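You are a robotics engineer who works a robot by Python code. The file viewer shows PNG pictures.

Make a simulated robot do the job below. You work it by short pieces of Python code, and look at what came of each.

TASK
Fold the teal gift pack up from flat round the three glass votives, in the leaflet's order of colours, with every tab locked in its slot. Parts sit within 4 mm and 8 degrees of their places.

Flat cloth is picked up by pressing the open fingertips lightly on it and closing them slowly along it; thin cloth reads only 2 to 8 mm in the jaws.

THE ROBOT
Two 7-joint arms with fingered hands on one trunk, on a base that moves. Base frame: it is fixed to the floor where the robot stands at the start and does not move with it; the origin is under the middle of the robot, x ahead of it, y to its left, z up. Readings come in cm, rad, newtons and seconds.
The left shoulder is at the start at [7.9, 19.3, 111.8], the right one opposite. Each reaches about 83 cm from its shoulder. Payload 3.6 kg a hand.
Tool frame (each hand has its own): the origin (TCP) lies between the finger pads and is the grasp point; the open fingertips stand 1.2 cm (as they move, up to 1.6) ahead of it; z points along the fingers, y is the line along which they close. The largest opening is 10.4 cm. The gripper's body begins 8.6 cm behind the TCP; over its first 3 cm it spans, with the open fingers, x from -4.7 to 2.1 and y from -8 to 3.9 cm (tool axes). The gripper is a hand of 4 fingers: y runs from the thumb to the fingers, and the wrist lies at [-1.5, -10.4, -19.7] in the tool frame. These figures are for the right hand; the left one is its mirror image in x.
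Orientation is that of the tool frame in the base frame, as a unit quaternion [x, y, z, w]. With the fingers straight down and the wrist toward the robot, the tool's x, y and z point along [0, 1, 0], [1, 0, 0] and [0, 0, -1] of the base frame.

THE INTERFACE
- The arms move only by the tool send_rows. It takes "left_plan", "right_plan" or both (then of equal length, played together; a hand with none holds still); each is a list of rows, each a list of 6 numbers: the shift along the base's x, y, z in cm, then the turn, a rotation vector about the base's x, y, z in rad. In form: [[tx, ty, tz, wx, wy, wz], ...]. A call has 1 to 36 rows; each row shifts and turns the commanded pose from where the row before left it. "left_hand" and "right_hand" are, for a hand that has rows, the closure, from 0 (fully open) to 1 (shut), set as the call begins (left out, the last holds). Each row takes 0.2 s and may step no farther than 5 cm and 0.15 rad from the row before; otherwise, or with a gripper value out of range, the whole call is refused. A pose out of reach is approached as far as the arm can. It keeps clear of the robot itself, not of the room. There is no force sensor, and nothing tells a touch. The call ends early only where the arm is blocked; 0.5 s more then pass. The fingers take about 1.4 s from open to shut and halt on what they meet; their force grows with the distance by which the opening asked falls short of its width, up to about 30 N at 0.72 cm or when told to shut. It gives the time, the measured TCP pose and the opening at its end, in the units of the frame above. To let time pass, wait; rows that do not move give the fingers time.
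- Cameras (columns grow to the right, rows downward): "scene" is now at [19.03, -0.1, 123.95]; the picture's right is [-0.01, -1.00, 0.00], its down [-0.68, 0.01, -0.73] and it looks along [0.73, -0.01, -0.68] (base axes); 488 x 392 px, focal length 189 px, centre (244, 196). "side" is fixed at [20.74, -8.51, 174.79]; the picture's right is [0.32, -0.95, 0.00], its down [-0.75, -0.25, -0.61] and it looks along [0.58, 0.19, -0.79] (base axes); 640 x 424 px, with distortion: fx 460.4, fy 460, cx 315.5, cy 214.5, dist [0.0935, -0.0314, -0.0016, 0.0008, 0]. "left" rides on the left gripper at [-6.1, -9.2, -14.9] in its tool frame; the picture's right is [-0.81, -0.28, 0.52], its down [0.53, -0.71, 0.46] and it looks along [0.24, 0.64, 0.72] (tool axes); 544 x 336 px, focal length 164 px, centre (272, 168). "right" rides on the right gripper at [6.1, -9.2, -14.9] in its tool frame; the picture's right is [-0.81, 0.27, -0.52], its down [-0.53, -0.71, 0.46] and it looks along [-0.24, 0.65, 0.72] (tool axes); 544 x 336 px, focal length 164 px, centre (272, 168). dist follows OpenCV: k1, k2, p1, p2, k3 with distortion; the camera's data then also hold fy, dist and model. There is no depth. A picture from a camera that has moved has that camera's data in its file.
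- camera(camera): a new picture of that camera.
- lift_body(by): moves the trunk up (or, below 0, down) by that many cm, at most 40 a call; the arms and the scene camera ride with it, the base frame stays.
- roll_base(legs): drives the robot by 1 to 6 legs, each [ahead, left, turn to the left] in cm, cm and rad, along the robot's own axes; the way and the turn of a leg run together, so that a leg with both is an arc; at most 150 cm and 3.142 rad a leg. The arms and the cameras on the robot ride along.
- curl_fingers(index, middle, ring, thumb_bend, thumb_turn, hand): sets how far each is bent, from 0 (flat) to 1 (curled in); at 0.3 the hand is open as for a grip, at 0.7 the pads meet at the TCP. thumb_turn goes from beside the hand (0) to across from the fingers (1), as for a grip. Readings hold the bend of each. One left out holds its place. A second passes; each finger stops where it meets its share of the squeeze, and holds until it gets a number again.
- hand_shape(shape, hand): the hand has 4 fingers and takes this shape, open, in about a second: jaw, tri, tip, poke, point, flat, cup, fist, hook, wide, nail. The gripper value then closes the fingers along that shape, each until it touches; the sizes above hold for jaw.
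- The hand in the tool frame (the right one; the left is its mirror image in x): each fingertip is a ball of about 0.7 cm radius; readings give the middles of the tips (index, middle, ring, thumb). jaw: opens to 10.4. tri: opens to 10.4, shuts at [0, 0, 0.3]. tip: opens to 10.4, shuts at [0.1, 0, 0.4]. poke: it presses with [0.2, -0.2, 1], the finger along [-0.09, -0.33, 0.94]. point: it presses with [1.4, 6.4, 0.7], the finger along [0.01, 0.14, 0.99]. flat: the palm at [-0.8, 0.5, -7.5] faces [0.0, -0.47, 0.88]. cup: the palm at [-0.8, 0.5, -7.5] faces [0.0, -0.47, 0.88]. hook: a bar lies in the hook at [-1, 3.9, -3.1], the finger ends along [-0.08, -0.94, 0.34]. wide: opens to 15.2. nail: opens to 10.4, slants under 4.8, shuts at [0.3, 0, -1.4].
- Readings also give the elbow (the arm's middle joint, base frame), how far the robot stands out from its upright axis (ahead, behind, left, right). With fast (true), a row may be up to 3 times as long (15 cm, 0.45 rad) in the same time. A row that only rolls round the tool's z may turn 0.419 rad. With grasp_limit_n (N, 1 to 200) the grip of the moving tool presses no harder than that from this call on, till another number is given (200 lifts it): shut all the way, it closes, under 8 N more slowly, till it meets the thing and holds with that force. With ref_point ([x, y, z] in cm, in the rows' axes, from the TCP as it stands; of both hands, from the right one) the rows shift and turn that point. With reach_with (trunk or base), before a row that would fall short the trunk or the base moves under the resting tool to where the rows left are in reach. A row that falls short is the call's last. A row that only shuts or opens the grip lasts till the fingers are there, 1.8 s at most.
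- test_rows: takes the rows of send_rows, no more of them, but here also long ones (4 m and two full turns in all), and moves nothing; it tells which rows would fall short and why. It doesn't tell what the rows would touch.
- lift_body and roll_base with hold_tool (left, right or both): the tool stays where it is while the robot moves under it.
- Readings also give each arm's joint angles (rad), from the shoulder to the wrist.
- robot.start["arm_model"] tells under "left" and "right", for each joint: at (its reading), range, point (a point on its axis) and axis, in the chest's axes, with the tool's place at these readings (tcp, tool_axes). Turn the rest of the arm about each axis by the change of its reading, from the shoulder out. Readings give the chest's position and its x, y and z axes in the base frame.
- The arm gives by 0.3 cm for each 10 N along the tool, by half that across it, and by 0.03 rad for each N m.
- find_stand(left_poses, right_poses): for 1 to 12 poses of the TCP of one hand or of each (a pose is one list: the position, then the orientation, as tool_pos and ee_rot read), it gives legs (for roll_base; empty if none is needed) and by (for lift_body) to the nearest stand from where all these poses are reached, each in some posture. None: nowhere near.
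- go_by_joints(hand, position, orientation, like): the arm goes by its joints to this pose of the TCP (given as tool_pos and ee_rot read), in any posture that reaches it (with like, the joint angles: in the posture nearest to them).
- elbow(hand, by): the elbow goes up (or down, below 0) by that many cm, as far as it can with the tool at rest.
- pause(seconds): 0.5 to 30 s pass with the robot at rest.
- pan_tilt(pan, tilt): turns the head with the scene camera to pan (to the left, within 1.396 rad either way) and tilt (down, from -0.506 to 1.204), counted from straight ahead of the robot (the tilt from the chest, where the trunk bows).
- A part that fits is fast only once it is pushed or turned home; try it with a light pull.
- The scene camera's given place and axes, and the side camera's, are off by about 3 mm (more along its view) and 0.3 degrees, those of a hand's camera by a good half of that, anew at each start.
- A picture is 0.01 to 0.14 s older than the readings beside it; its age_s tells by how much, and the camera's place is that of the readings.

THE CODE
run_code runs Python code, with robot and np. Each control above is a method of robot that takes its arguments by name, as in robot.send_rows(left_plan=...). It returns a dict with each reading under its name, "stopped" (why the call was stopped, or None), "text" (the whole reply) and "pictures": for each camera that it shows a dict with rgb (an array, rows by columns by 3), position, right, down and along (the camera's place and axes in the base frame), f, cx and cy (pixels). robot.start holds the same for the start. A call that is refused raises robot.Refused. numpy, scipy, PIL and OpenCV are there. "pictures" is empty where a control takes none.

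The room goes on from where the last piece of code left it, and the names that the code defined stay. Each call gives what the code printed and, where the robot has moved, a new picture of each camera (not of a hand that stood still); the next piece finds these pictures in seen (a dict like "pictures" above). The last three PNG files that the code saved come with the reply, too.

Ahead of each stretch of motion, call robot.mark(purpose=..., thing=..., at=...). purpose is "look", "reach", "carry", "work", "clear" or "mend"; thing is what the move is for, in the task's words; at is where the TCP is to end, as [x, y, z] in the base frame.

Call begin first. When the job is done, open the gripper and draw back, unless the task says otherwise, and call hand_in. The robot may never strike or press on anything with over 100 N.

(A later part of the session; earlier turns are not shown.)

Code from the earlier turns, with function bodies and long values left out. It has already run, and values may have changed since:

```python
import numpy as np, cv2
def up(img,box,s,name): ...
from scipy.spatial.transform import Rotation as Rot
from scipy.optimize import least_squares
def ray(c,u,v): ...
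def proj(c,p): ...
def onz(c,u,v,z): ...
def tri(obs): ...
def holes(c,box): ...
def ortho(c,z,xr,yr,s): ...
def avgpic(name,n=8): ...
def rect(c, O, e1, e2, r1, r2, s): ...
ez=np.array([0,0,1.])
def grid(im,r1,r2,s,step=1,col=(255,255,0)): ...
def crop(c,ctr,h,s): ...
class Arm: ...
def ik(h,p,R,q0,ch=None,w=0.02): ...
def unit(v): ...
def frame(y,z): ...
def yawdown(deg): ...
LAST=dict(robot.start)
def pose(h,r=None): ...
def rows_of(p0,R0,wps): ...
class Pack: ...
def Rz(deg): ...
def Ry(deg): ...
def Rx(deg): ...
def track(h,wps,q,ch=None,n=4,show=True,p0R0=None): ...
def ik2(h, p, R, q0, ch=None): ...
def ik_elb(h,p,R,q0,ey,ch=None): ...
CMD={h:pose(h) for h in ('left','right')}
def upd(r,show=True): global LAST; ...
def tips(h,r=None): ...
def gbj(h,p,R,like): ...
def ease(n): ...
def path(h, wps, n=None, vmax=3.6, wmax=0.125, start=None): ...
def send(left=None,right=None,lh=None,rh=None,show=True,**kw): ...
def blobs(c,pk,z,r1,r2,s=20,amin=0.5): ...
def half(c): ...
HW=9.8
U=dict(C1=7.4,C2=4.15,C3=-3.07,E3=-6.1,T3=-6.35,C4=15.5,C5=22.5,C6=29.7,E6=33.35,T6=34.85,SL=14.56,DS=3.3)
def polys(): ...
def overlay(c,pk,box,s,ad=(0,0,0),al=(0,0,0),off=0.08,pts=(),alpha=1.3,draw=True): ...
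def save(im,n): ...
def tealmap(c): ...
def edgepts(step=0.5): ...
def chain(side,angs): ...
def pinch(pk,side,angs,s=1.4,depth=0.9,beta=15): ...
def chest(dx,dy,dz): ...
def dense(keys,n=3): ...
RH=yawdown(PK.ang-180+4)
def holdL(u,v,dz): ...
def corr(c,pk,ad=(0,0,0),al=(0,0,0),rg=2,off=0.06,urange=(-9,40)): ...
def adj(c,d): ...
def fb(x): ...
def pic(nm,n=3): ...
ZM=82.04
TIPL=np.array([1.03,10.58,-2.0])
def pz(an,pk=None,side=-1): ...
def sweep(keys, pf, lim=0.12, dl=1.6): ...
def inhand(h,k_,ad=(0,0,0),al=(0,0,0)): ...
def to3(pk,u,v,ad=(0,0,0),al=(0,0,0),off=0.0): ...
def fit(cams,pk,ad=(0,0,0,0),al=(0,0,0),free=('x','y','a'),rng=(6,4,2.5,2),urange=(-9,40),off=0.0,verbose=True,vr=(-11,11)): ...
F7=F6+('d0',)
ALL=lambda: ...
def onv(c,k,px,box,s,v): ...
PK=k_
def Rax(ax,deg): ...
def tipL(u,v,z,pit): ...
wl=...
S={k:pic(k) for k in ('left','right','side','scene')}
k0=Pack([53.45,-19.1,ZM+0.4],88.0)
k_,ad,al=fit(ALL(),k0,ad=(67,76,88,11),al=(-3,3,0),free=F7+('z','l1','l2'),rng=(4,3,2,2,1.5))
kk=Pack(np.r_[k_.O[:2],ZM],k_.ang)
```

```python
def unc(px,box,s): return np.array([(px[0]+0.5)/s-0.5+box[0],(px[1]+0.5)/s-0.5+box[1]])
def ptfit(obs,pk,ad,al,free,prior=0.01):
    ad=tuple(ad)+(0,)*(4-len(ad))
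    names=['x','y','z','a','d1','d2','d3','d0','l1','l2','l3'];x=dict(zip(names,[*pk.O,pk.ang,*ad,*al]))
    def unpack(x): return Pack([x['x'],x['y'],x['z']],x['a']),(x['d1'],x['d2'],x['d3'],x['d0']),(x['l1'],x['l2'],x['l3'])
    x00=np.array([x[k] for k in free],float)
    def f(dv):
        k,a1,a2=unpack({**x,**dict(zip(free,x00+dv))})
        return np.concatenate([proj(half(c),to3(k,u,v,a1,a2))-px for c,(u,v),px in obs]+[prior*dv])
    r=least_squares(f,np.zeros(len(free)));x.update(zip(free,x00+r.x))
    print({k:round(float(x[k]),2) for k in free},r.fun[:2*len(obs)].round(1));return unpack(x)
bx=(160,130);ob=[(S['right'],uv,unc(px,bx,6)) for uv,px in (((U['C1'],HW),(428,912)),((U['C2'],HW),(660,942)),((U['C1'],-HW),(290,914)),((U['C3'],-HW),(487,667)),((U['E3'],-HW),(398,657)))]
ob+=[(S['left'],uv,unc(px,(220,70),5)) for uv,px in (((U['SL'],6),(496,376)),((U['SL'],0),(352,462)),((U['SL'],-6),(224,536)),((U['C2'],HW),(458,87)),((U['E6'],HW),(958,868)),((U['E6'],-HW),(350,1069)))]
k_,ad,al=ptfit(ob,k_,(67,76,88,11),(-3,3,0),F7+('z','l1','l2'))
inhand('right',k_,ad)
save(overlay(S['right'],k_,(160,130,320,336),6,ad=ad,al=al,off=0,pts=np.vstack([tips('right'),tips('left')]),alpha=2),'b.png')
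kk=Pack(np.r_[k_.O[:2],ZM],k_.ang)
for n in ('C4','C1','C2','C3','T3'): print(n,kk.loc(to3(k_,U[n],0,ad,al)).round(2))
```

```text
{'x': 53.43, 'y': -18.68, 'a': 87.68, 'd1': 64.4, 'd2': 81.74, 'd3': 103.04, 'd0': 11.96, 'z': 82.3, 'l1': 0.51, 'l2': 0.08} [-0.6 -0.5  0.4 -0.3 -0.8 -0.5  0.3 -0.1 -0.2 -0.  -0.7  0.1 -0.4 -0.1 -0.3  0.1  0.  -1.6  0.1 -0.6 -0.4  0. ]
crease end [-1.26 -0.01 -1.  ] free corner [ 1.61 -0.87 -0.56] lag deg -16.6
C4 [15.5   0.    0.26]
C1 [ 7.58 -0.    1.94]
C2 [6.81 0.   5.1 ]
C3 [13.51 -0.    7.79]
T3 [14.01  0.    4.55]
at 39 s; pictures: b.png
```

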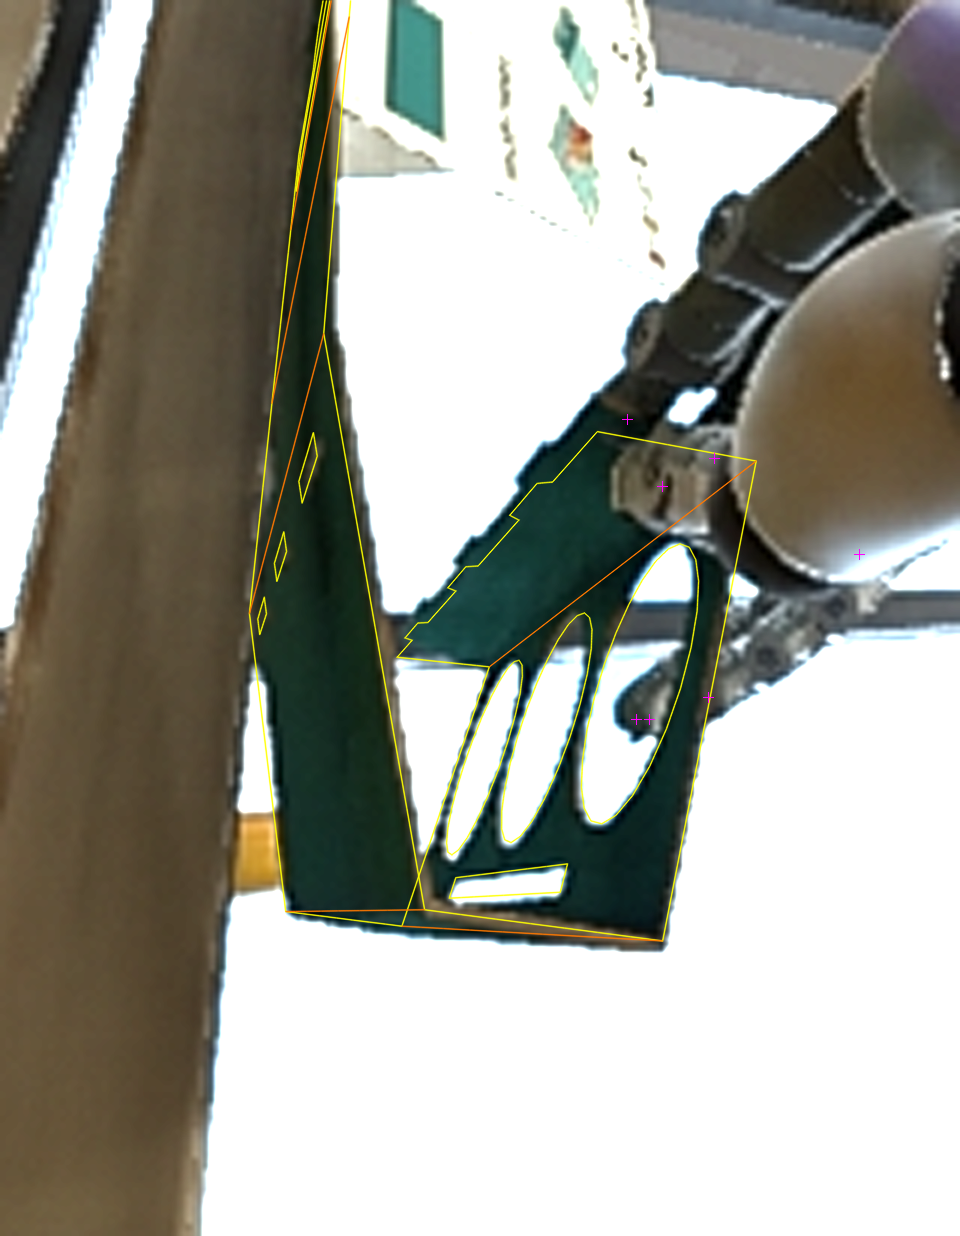

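```python
ob2=[o for o in ob if o[1]!=(U['E3'],-HW)]+[(S['right'],uv,unc(px,bx,6)) for uv,px in (((U['E3'],HW),(602,396)),((U['T3'],7.0),(549,443)),((U['T3'],1.0),(470,538)))]
k_,ad,al=ptfit(ob2,k_,(64,82,88,12),al,F7+('z','l1','l2'))
inhand('right',k_,ad)
def legframe(pk,ad,al=(0,0,0),side=-1):
    u0,u1=(U['C3'],U['E3']) if side<0 else (U['C6'],U['E6'])
    o=to3(pk,u0,HW,ad,al);d=unit(to3(pk,u1,HW,ad,al)-o)
    return o,np.stack([d,pk.v,np.cross(d,pk.v)],1)
def grab(h,pk,ad,al=(0,0,0)):
    o,M=legframe(pk,ad,al,-1 if h=='right' else 1);p,R=CMD[h];return M.T@(p-o),M.T@R
G=grab('right',k_,ad,al);print(G)
PK=Pack(np.r_[k_.O[:2],ZM],k_.ang)
def hp_(an,dz=0):
    o,M=legframe(PK,tuple(an[:4]));return o+M@G[0]+(an[4] if len(an)>4 else 0)*ez,M@G[1]
cur=(*ad,k_.O[2]-ZM)
ks=[cur,(78,82,ad[2],9,0),(90,82,ad[2],4,0)]
for k1 in ks: print(np.round(k1,1),PK.loc(to3(PK,U['T3'],0,k1[:4])).round(2),hp_(k1)[0].round(2))
save(overlay(S['right'],k_,(160,130,320,336),6,ad=ad,al=al,off=0,pts=np.vstack([tips('right'),tips('left')]),alpha=2),'b.png')
```

```text
{'x': 53.43, 'y': -18.68, 'a': 87.67, 'd1': 64.4, 'd2': 81.83, 'd3': 89.71, 'd0': 11.92, 'z': 82.3, 'l1': 0.54, 'l2': 0.0} [-0.7 -0.5  0.4 -0.2 -0.8 -0.5  0.3 -0.1 -0.6  0.1 -0.4 -0.2 -0.3  0.1  0.1 -1.6  0.1 -0.6 -0.4  0.   0.2 -0.2 -0.8  0.6  0.5 -0.5]
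crease end [-1.25 -0.01 -1.  ] free corner [ 1.74 -0.18 -0.55] lag deg -3.2
(array([ 1.435, -0.824,  0.015]), array([[ 0.987, -0.05 ,  0.153],
       [ 0.153, -0.008, -0.988],
       [ 0.051,  0.999, -0.001]]))
[64.4 81.8 89.7 11.9  0.3] [14.74 -0.    4.48] [45.03 -4.26 88.5 ]
[78.  82.  89.7  9.   0. ] [15.06 -0.    2.67] [45.06 -3.61 86.53]
[90.  82.  89.7  4.   0. ] [15.09  0.    1.04] [45.07 -3.36 84.92]
at 39 s; pictures: b.png
```

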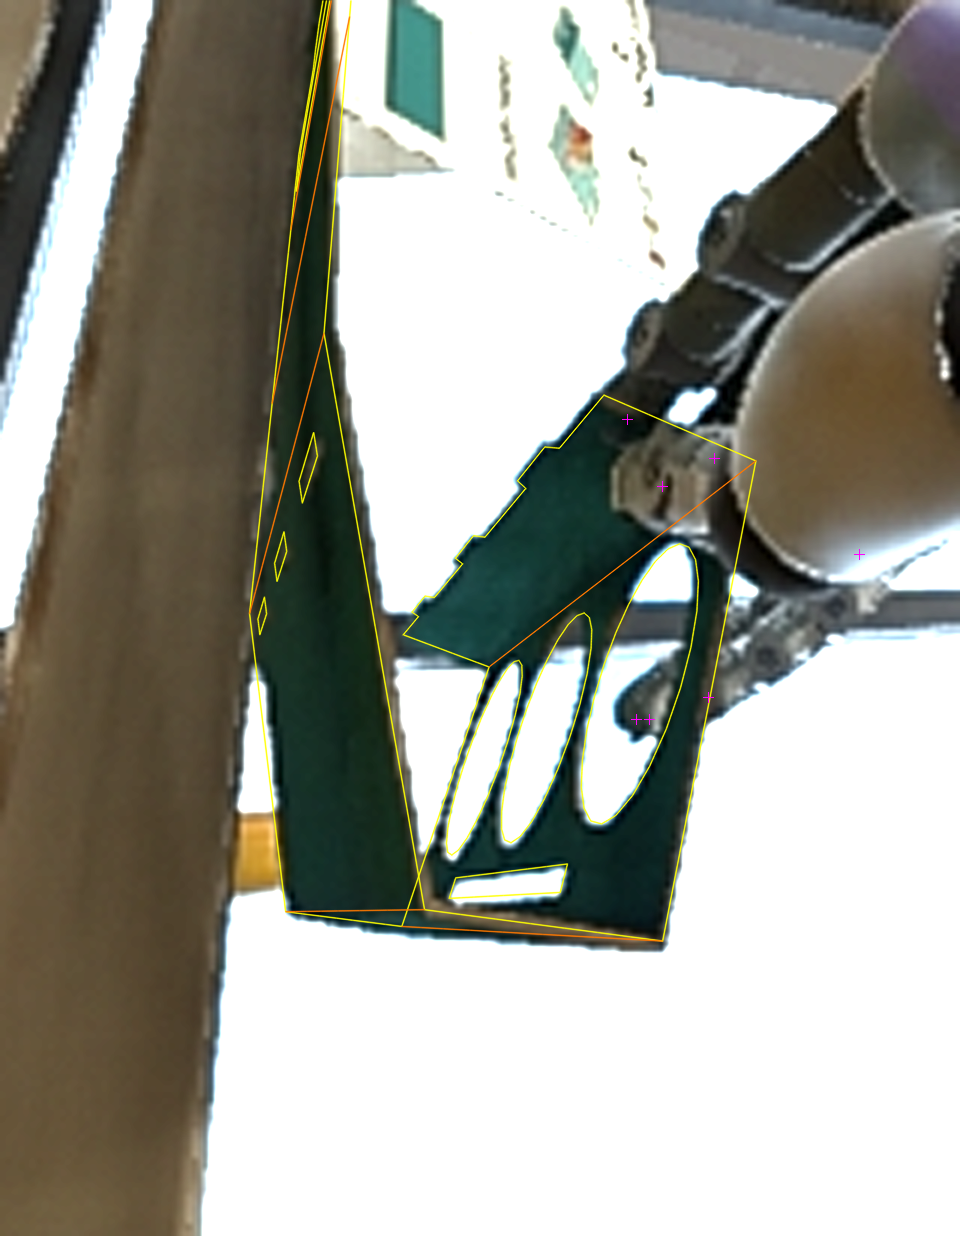

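```python
wl=path('left',[tipL(16,-2.3,10.0,13),tipL(18.6,-1.7,5.5,2),tipL(18.2,-1.5,1.8,0),tipL(18,-1.5,0.15,0)],vmax=2.4)
wr=sweep([cur,(76,82,89.7,9,0),(87,83,89.7,4,0)],hp_,lim=0.06,dl=0.7)
wr=[CMD['right']]*(len(wl)-1)+wr
print(len(wl),len(wr),robot.test_rows(right_plan=rows_of(*CMD['right'],wr))['text'][:80])
robot.mark(purpose='work',thing='deck and its three tabs',at=wr[-1][0].tolist())
r=send(left=wl,right=wr)
S={k:pic(k) for k in ('left','right','side','scene')}
an=(87,83,89.7,4)
k_,_,_=fit([S['left'],S['side']],PK,ad=an,free=('x','y','a'),urange=(15.6,40),rng=(5,3,2,2))
save(overlay(S['right'],k_,(160,130,320,336),6,ad=an,off=0,pts=np.vstack([tips('right'),tips('left')]),alpha=2),'b.png')
save(np.hstack([overlay(S['left'],k_,(220,40,340,160),7,ad=an,off=0,alpha=1.8,draw=d_) for d_ in (1,0)]),'a.png')
print(LAST['right_fingertips'])
```

```text
11 18 every row is in reach
right fingertips at the last pose, as now bent (base frame
left [54.52  9.72 80.37] err [ 0.1  -0.08  0.18] [-0.008 -0.    -0.001] w 0.0 q [1.306, 0.483, -0.817, 1.25, 1.435, -1.333, -1.117]
right [45.04 -3.44 85.14] err [-0.02  0.06 -0.04] [-0.     0.001  0.001] w 0.02 q [0.115, 0.204, -0.344, 2.082, 1.098, -0.248, -2.381]
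{'x': 52.9, 'y': -19.12, 'a': 85.71} n [137, 108] med 0.31
[[0.77, 0.1, 0.34], [-1.4, 0.36, 0.3], [-2.49, -0.39, -6.5], [-0.3, -0.83, 0.21]]
at 43 s; pictures: scene, right, left, side, b.png, a.png
```

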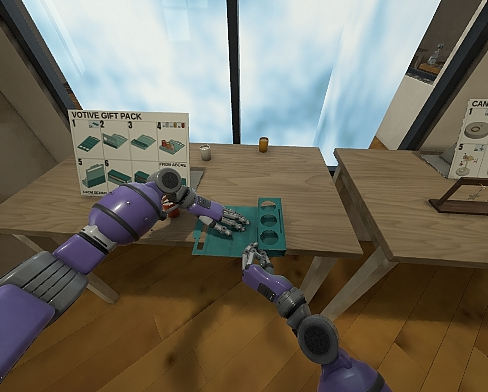

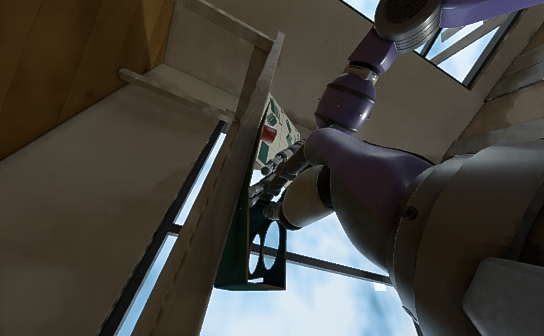

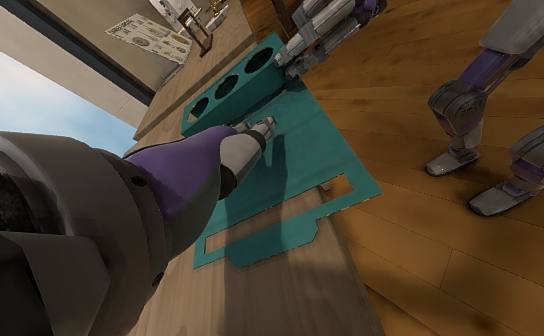

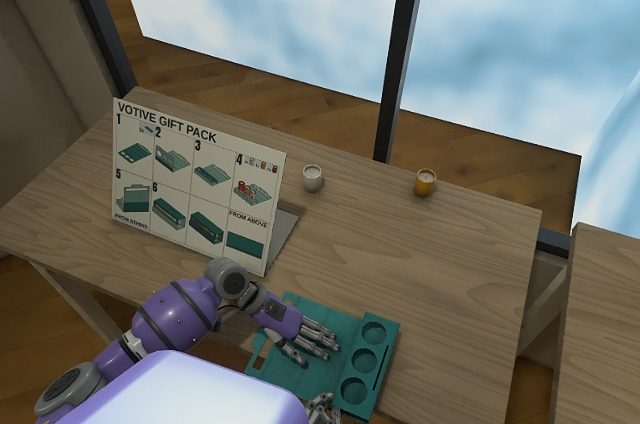

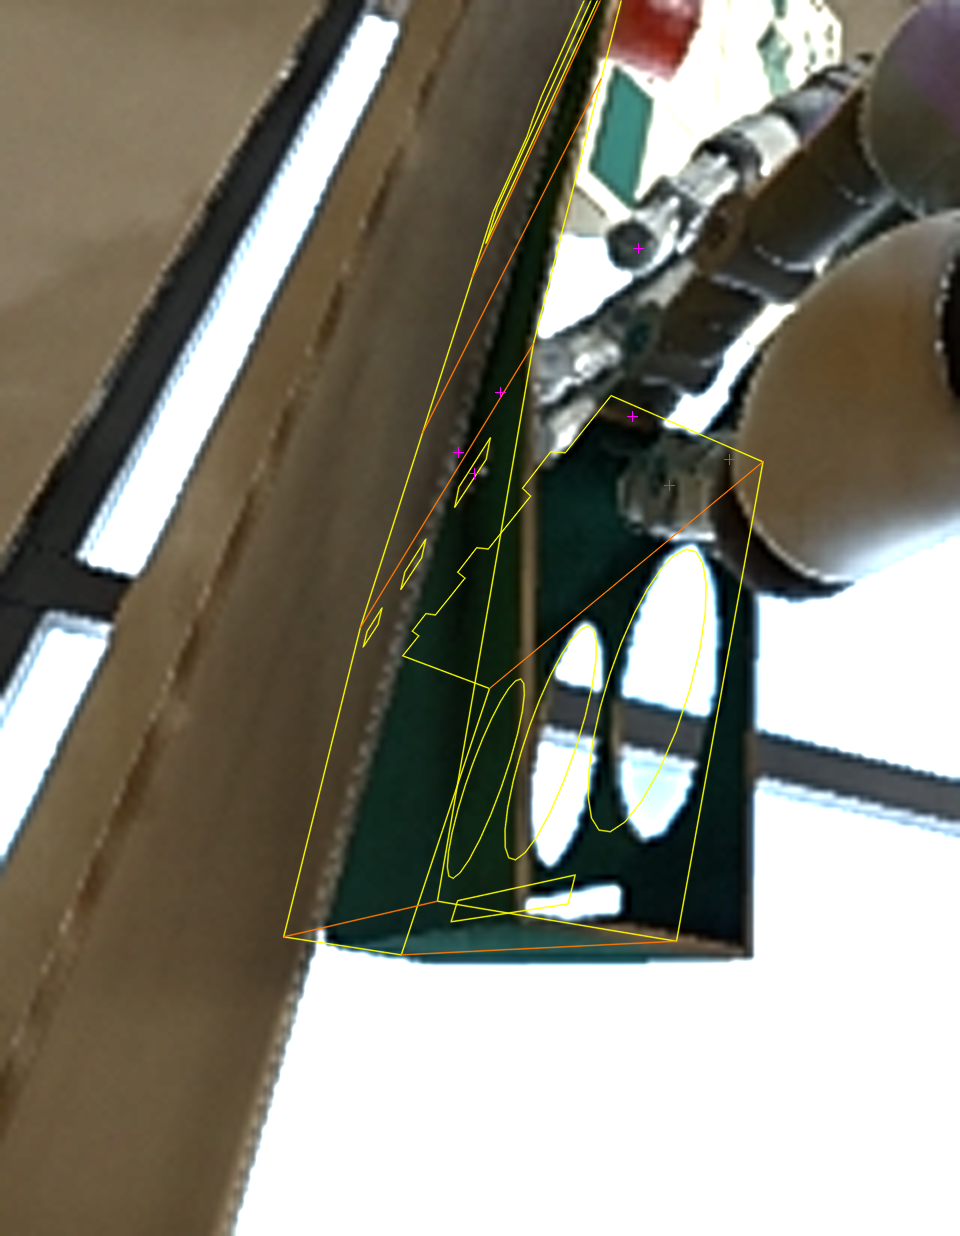

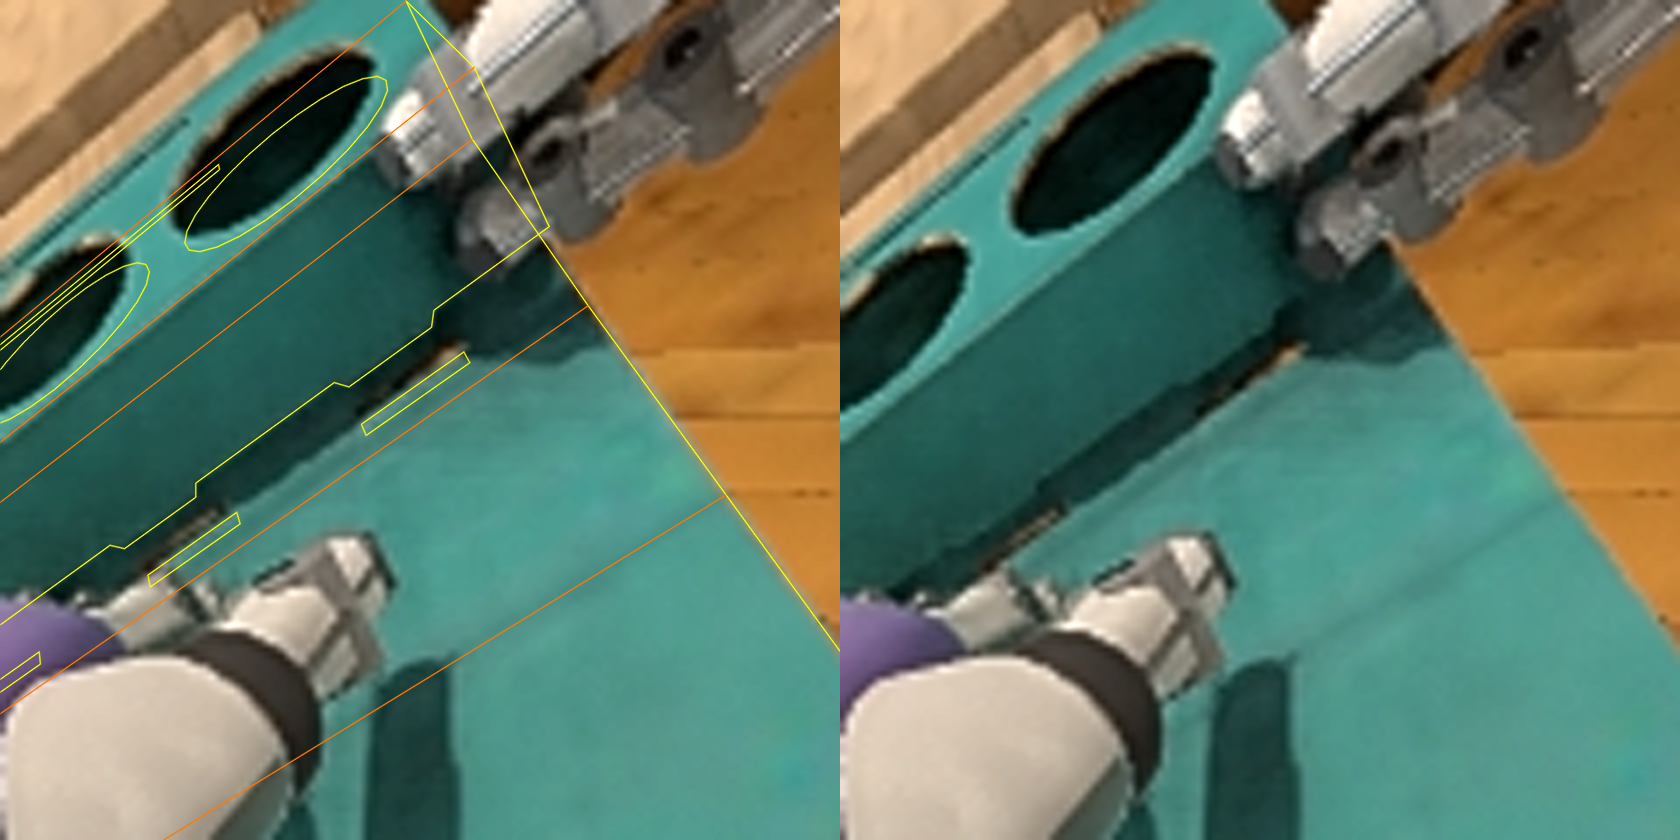

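```python
ob=[(S['right'],uv,unc(px,bx,6)) for uv,px in (((U['C1'],HW),(525,922)),((U['C2'],HW),(748,952)),((U['C1'],-HW),(325,943)),((U['E3'],HW),(603,410)))]
ob+=[(S['left'],uv,unc((px[0]-840,px[1]),(220,40),7)) for uv,px in (((U['SL'],6),(1252,378)),((U['SL'],0),(1024,538)),((0,6),(1113,142)),((U['DS'],4.6),(1028,121)))]
ob+=[(S['left'],(u,v),proj(half(S['left']),k_.w(u,v))) for u in (U['C6'],) for v in (HW,-HW)]
k_,ad,al=ptfit(ob,k_,(64,100,100,14),(0,0,0),F7+('z','l1','l2'))
inhand('right',k_,ad)
save(overlay(S['right'],k_,(160,130,320,336),6,ad=ad,al=al,off=0,pts=np.vstack([tips('right'),tips('left')]),alpha=2),'b.png')
save(overlay(S['left'],k_,(170,10,400,290),5,ad=ad,al=al,off=0,alpha=1.8),'a.png')
kk=Pack(np.r_[k_.O[:2],ZM],k_.ang)
for n in ('C4','SL','C1','C2','C3','T3'): print(n,kk.loc(to3(k_,U[n],0,ad,al)).round(2))
print([kk.loc(t).round(2) for t in tips('left')],LAST['left_fingertips'],[kk.loc(t).round(2) for t in tips('right')])
```

```text
{'x': 52.91, 'y': -19.22, 'a': 85.79, 'd1': 80.9, 'd2': 92.09, 'd3': 87.45, 'd0': 10.47, 'z': 82.26, 'l1': -1.2, 'l2': -0.0} [-0.3 -0.9  0.8  0.2  0.  -0.1  0.1  0.  -0.9  0.2 -0.1 -0.1 -0.5  0.3  0.5  0.7 -0.2 -0.7  0.7 -0.7]
crease end [-1.3  -0.09 -1.02] free corner [ 1.65 -0.62 -0.55] lag deg -10.2
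C4 [15.5   0.    0.22]
SL [14.58 -0.    0.39]
C1 [7.53 0.   1.7 ]
C2 [ 7.61 -0.    4.94]
C3 [14.82 -0.    4.51]
T3 [14.77 -0.    1.23]
[array([19.34,  0.88,  0.89]), array([18.05, -1.63,  1.14]), array([19.49, -3.75,  0.78]), array([23.1 ,  4.  ,  3.08])] [[-1.24, 9.59, -2.48], [1.14, 11.11, -2.72], [3.38, 9.86, -2.37], [-4.01, 5.58, -4.71]] [array([15.4 ,  8.8 ,  2.31]), array([15.32,  8.5 ,  4.48]), array([14.07, 15.01,  6.46]), array([14.31,  8.73,  3.23])]
at 43 s; pictures: b.png, a.png
```

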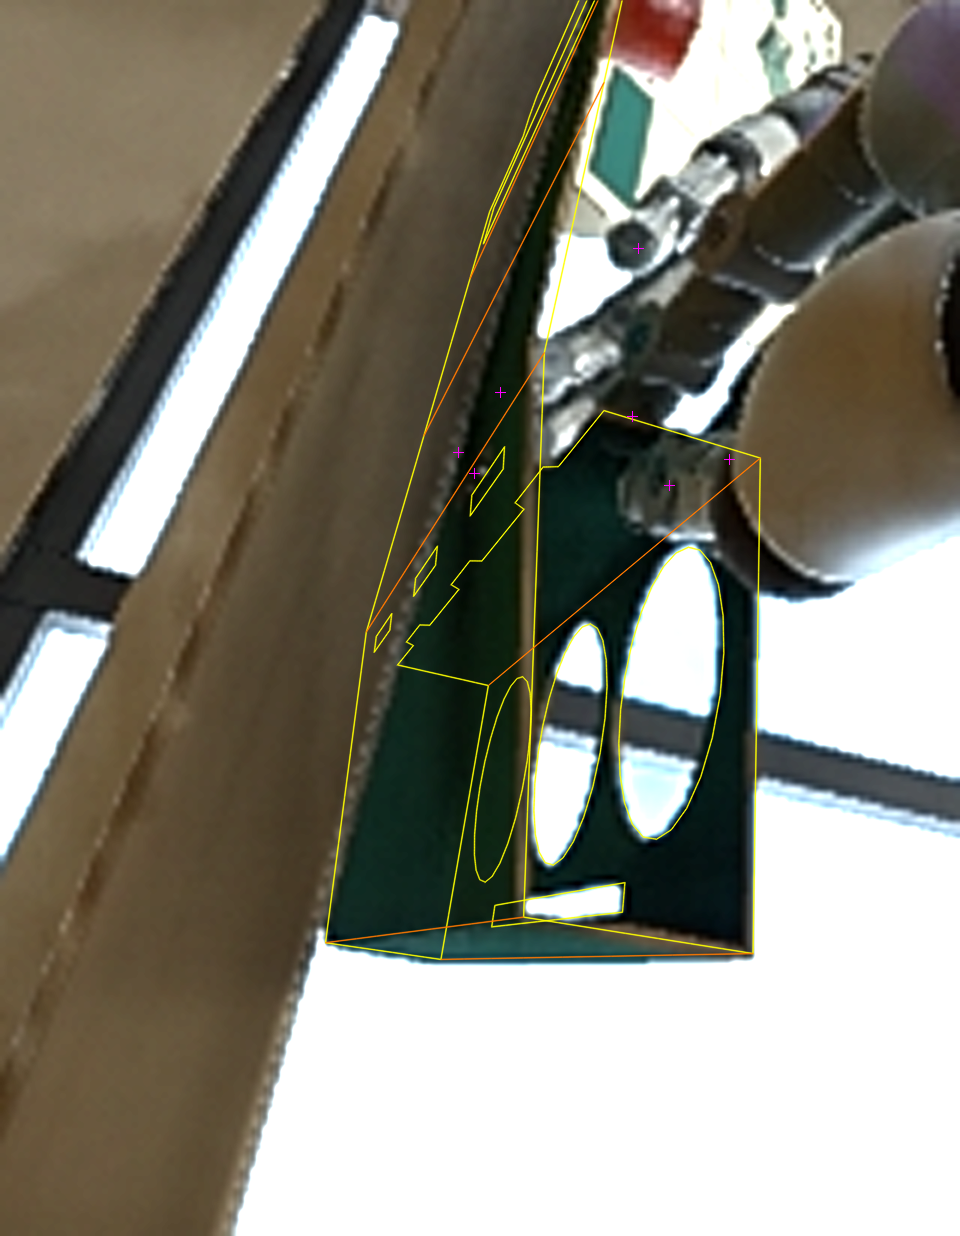

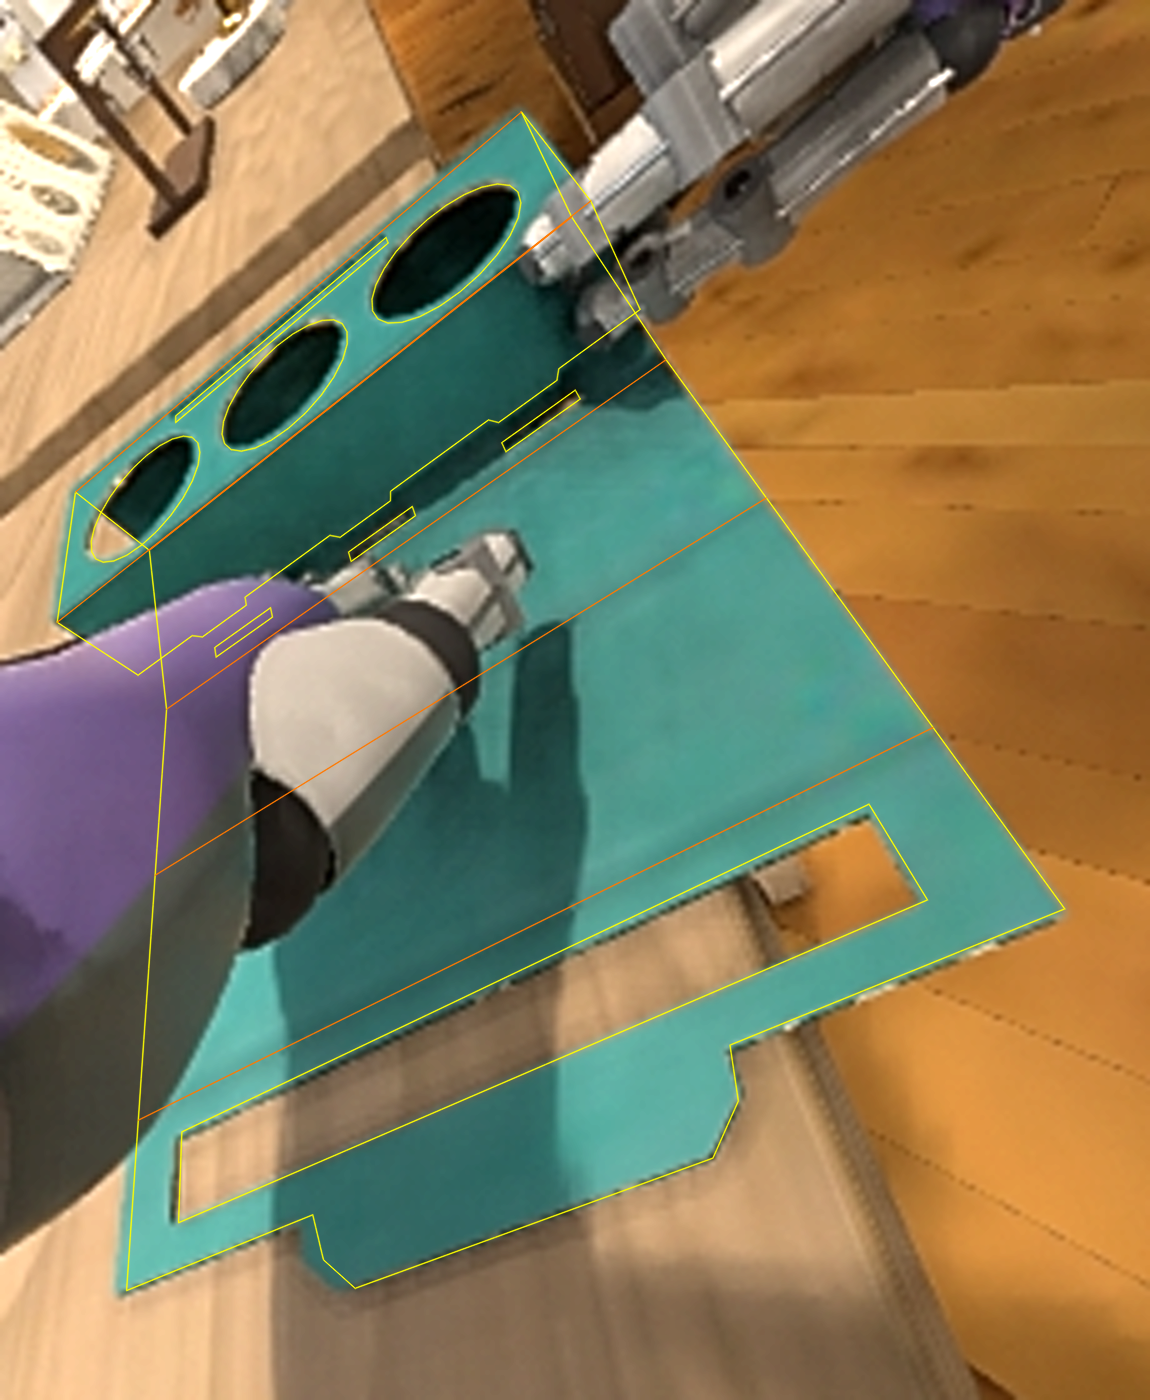

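```python
PK=kk
p,R=CMD['right']
r=send(right=path('right',[(p+[0,0,-0.55]-0.03*PK.u,Rax(PK.v,1)@R)],n=3))
S={k:pic(k,5) for k in ('left','right','side','scene')}
an=(85,92,87.5,9)
save(np.hstack([overlay(S['right'],k_,(205,150,305,305),8,ad=an,off=0,alpha=3.2,draw=d_) for d_ in (1,0)]),'b.png')
save(np.hstack([overlay(S['left'],k_,(225,30,310,130),10,ad=an,off=0,alpha=2.2,draw=d_) for d_ in (1,0)]),'a.png')
print(LAST['right_fingertips'])
```

```text
left [54.39  9.71 80.41] err [-0.03 -0.09  0.22] [-0.014 -0.     0.001] w 0.0 q [1.306, 0.483, -0.813, 1.251, 1.438, -1.332, -1.117]
right [44.98 -3.48 84.7 ] err [-0.08  0.05  0.07] [-0.001  0.002  0.001] w 0.02 q [0.115, 0.201, -0.342, 2.072, 1.082, -0.253, -2.382]
[[0.77, 0.1, 0.34], [-1.27, 0.43, 0.4], [-2.49, -0.39, -6.5], [-0.2, -0.82, 0.25]]
at 44 s; pictures: scene, right, side, b.png, a.png
```

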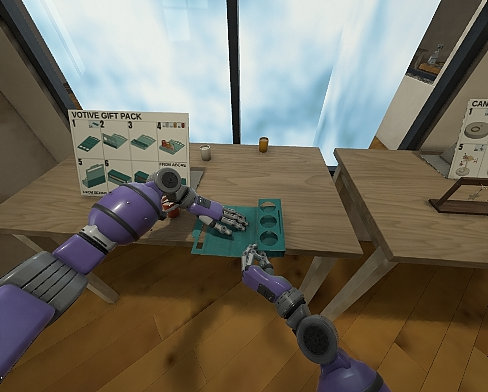

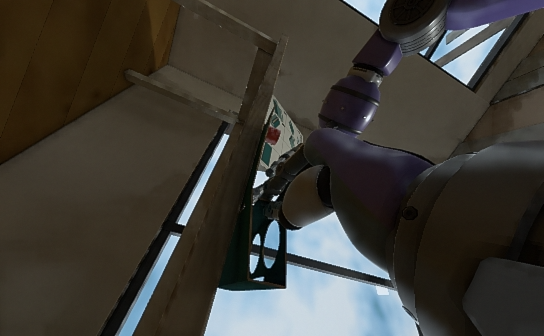

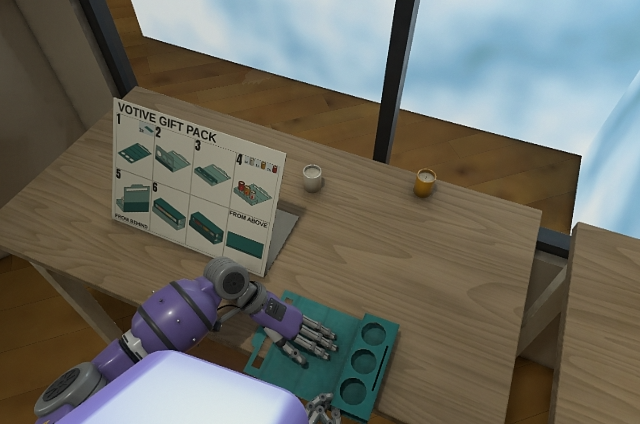

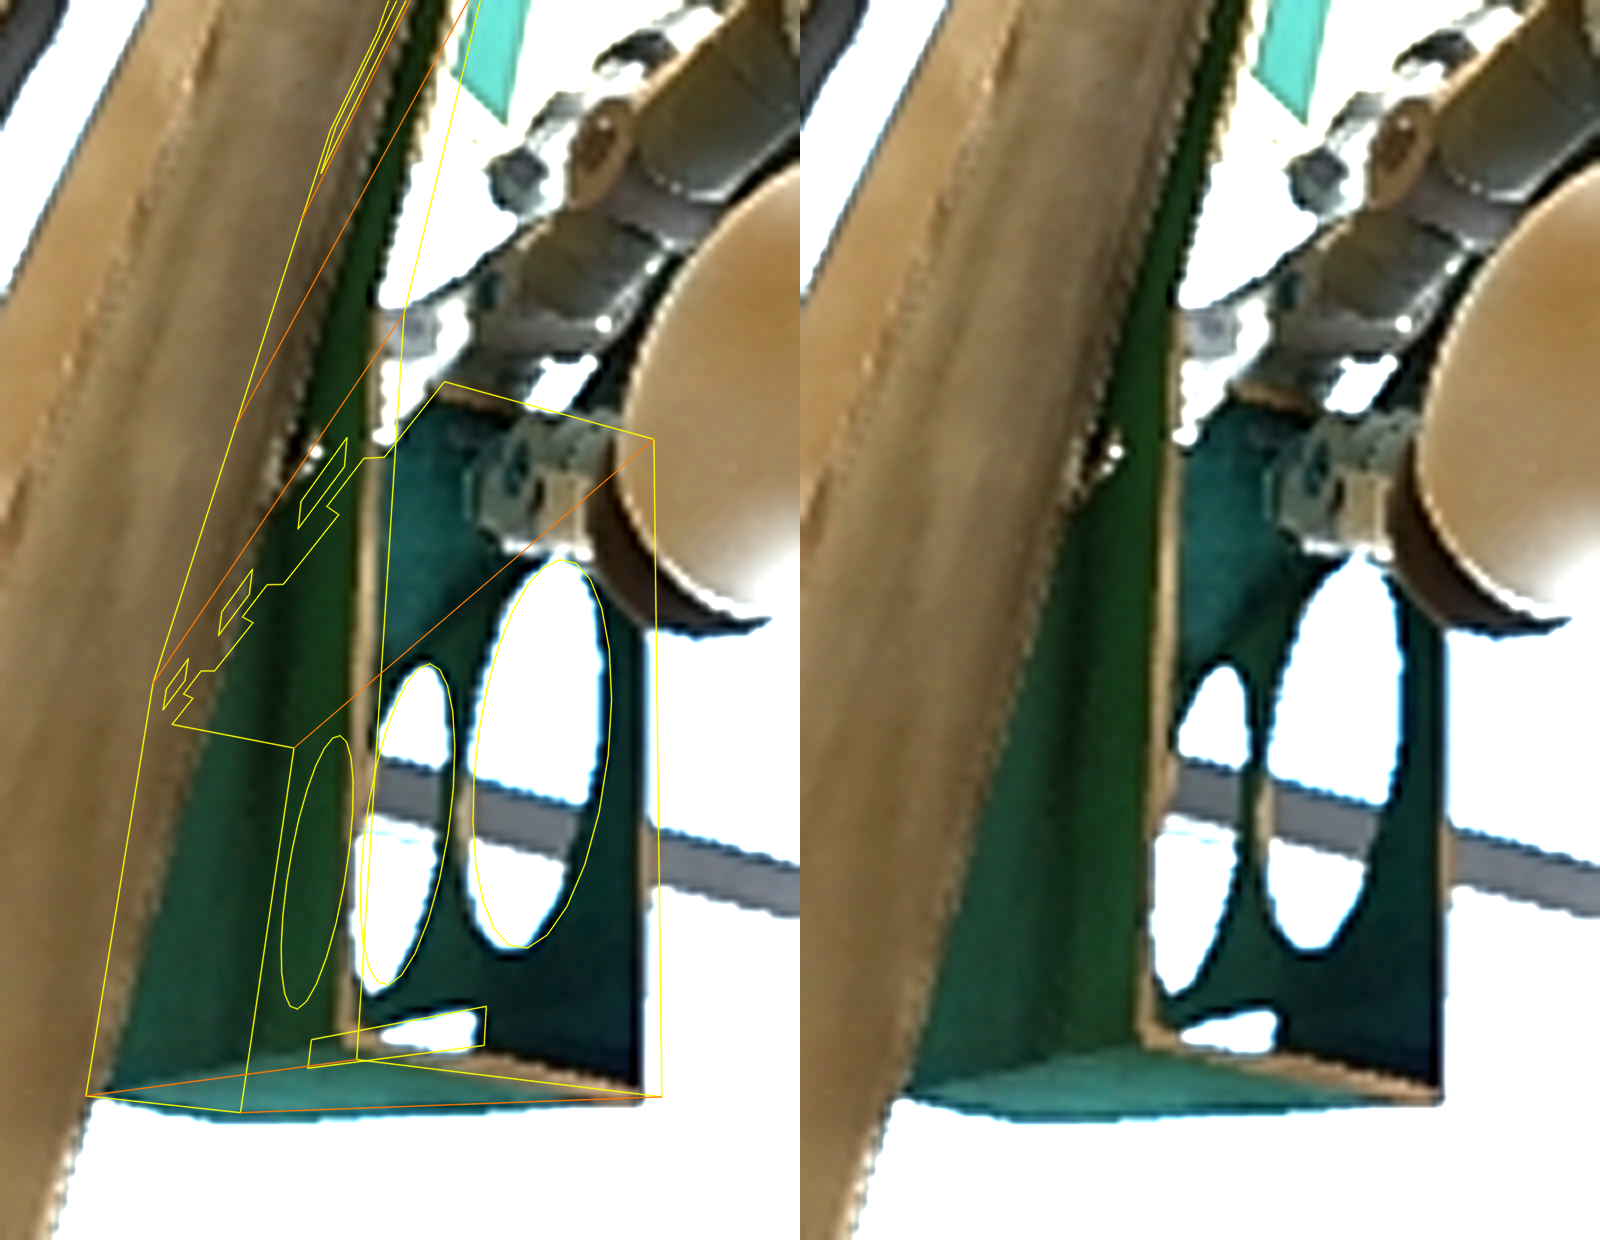

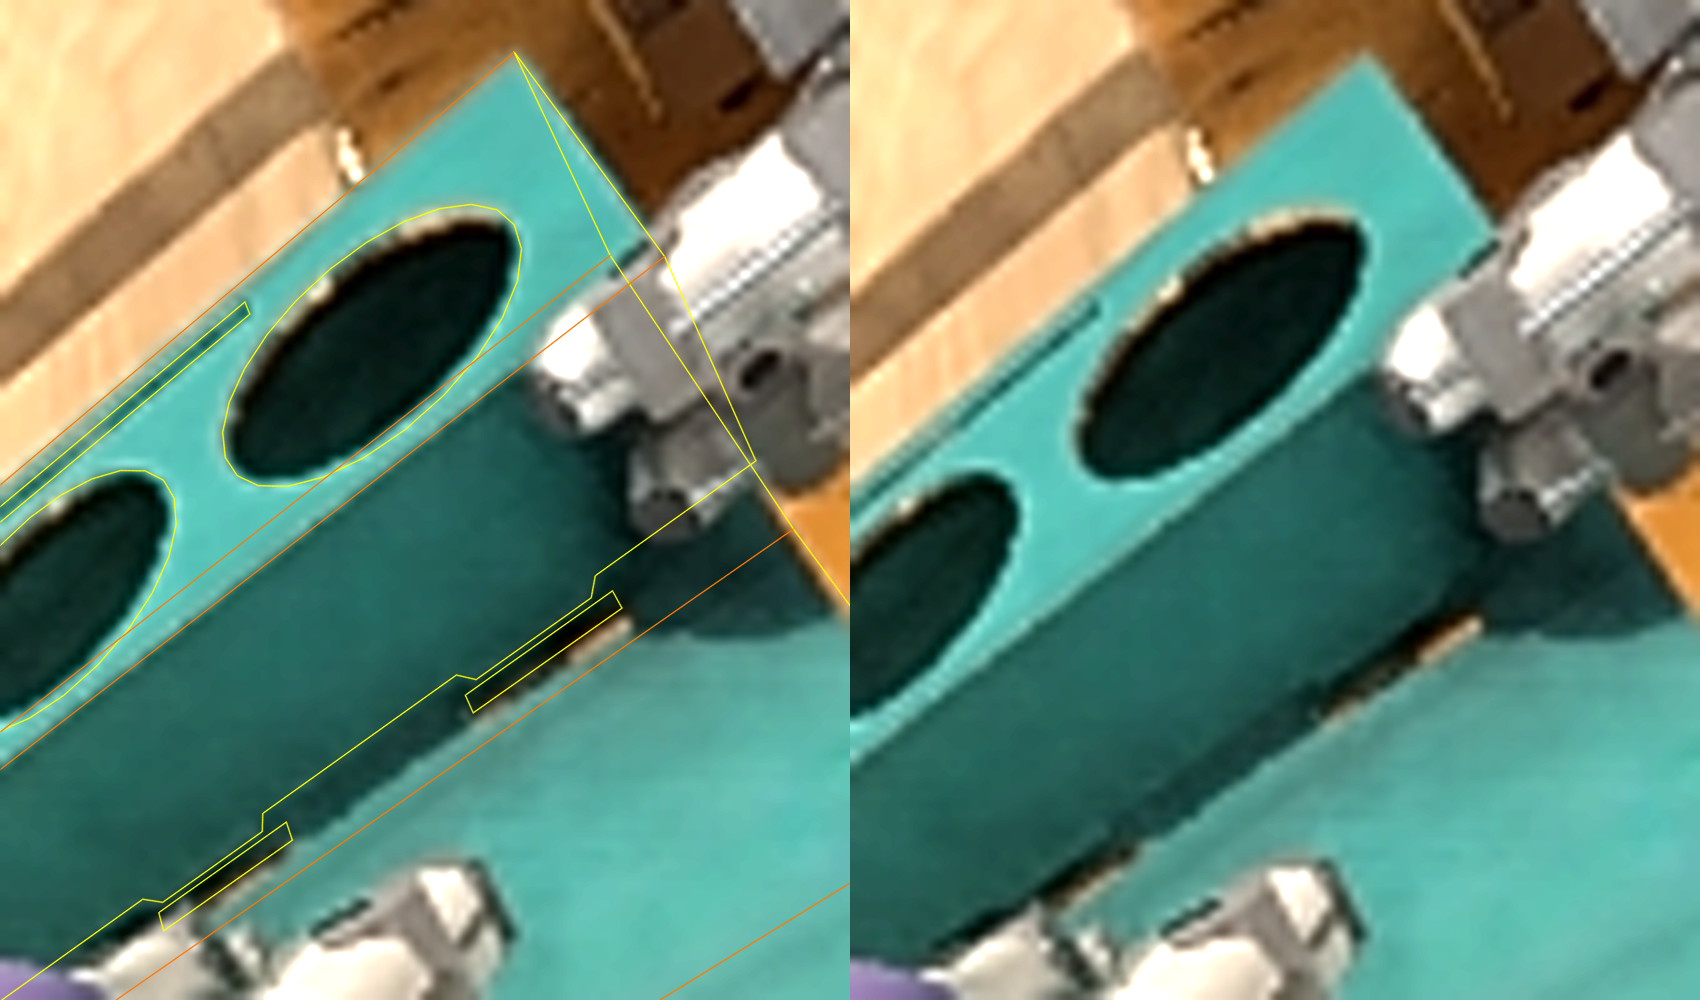

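```python
k2,_,_=fit([S['left'],S['side']],PK,ad=an,free=('x','y','a'),urange=(15.6,40),rng=(3,2,2))
bx=(205,150)
pts={n:onv(S['right'],k2,px,bx,8,v) for n,px,v in (('C4n',(373,305),HW),('b1',(368,500),HW),('C1n',(345,1040),HW),('C2n',(640,1097),HW),('d',(648,850),HW),('En',(430,392),HW),('Ln',(510,403),HW),('slot',(316,452),7.1),('C1f',(100,1100),-HW))}
for n,p_ in pts.items(): print(n,p_.round(2))
bx=(225,30)
for n,px,v in (('slot end',(628,622),7.3),('slot end2',(472,722),4.7),('C2n',(515,52),HW),('C3n',(645,240),HW)): print(n,onv(S['left'],k2,px,bx,10,v).round(2))
```

```text
{'x': 52.79, 'y': -19.09, 'a': 85.25} n [135, 107] med 0.37
C4n [15.24 -0.2 ]
b1 [12.65  0.34]
C1n [7.4  1.33]
C2n [7.46 4.46]
d [9.7  4.35]
En [14.29  0.8 ]
Ln [14.51  1.89]
slot [14.33 -0.  ]
C1f [7.43 1.8 ]
slot end [15.53  0.63]
slot end2 [15.26  0.58]
C2n [6.77 4.5 ]
C3n [13.29  3.72]
at 44 s; pictures: none, as the robot has not moved
```

```python
PK=k2
pl,Rl=CMD['left'];p,R=CMD['right']
r=send(left=path('left',[(pl+[0,0,-0.8],Rl)],n=4),right=path('right',[(p+[0,0,-0.1],R)],n=4))
S={k:pic(k,5) for k in ('left','right','side','scene')}
k2,_,_=fit([S['left'],S['side']],PK,ad=an,free=('x','y','a'),urange=(15.6,40),rng=(3,2,2))
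an=(84,92,90,10)
save(np.hstack([overlay(S['right'],k2,(205,150,305,305),8,ad=an,off=0,alpha=3.2,draw=d_) for d_ in (0,1)]),'b.png')
save(np.hstack([overlay(S['left'],k2,(225,30,310,130),10,ad=an,off=0,alpha=2.2,draw=d_) for d_ in (0,1)]),'a.png')
print(LAST['right_fingertips'],LAST['left_fingertips'],[PK.loc(t).round(2) for t in tips('left')])
```

```text
left [54.49  9.68 80.03] err [ 0.07 -0.12  0.64] [-0.032 -0.004 -0.001] w 0.0 q [1.293, 0.482, -0.805, 1.234, 1.45, -1.321, -1.147]
right [45.08 -3.42 84.59] err [0.02 0.11 0.06] [ 0.003 -0.001 -0.   ] w 0.02 q [0.119, 0.209, -0.349, 2.066, 1.091, -0.239, -2.386]
{'x': 52.72, 'y': -19.07, 'a': 85.15} n [135, 103] med 0.35
[[0.77, 0.1, 0.34], [-0.5, 0.47, 0.43], [-2.49, -0.39, -6.5], [-0.23, -0.77, 0.23]] [[-1.24, 9.59, -2.48], [0.95, 10.81, -2.25], [3.38, 9.86, -2.37], [-4.01, 5.58, -4.71]] [array([19.22,  0.97,  0.77]), array([18.22, -1.33,  0.59]), array([19.42, -3.66,  0.69]), array([23.  ,  4.14,  2.86])]
at 46 s; pictures: scene, left, side, b.png, a.png
```

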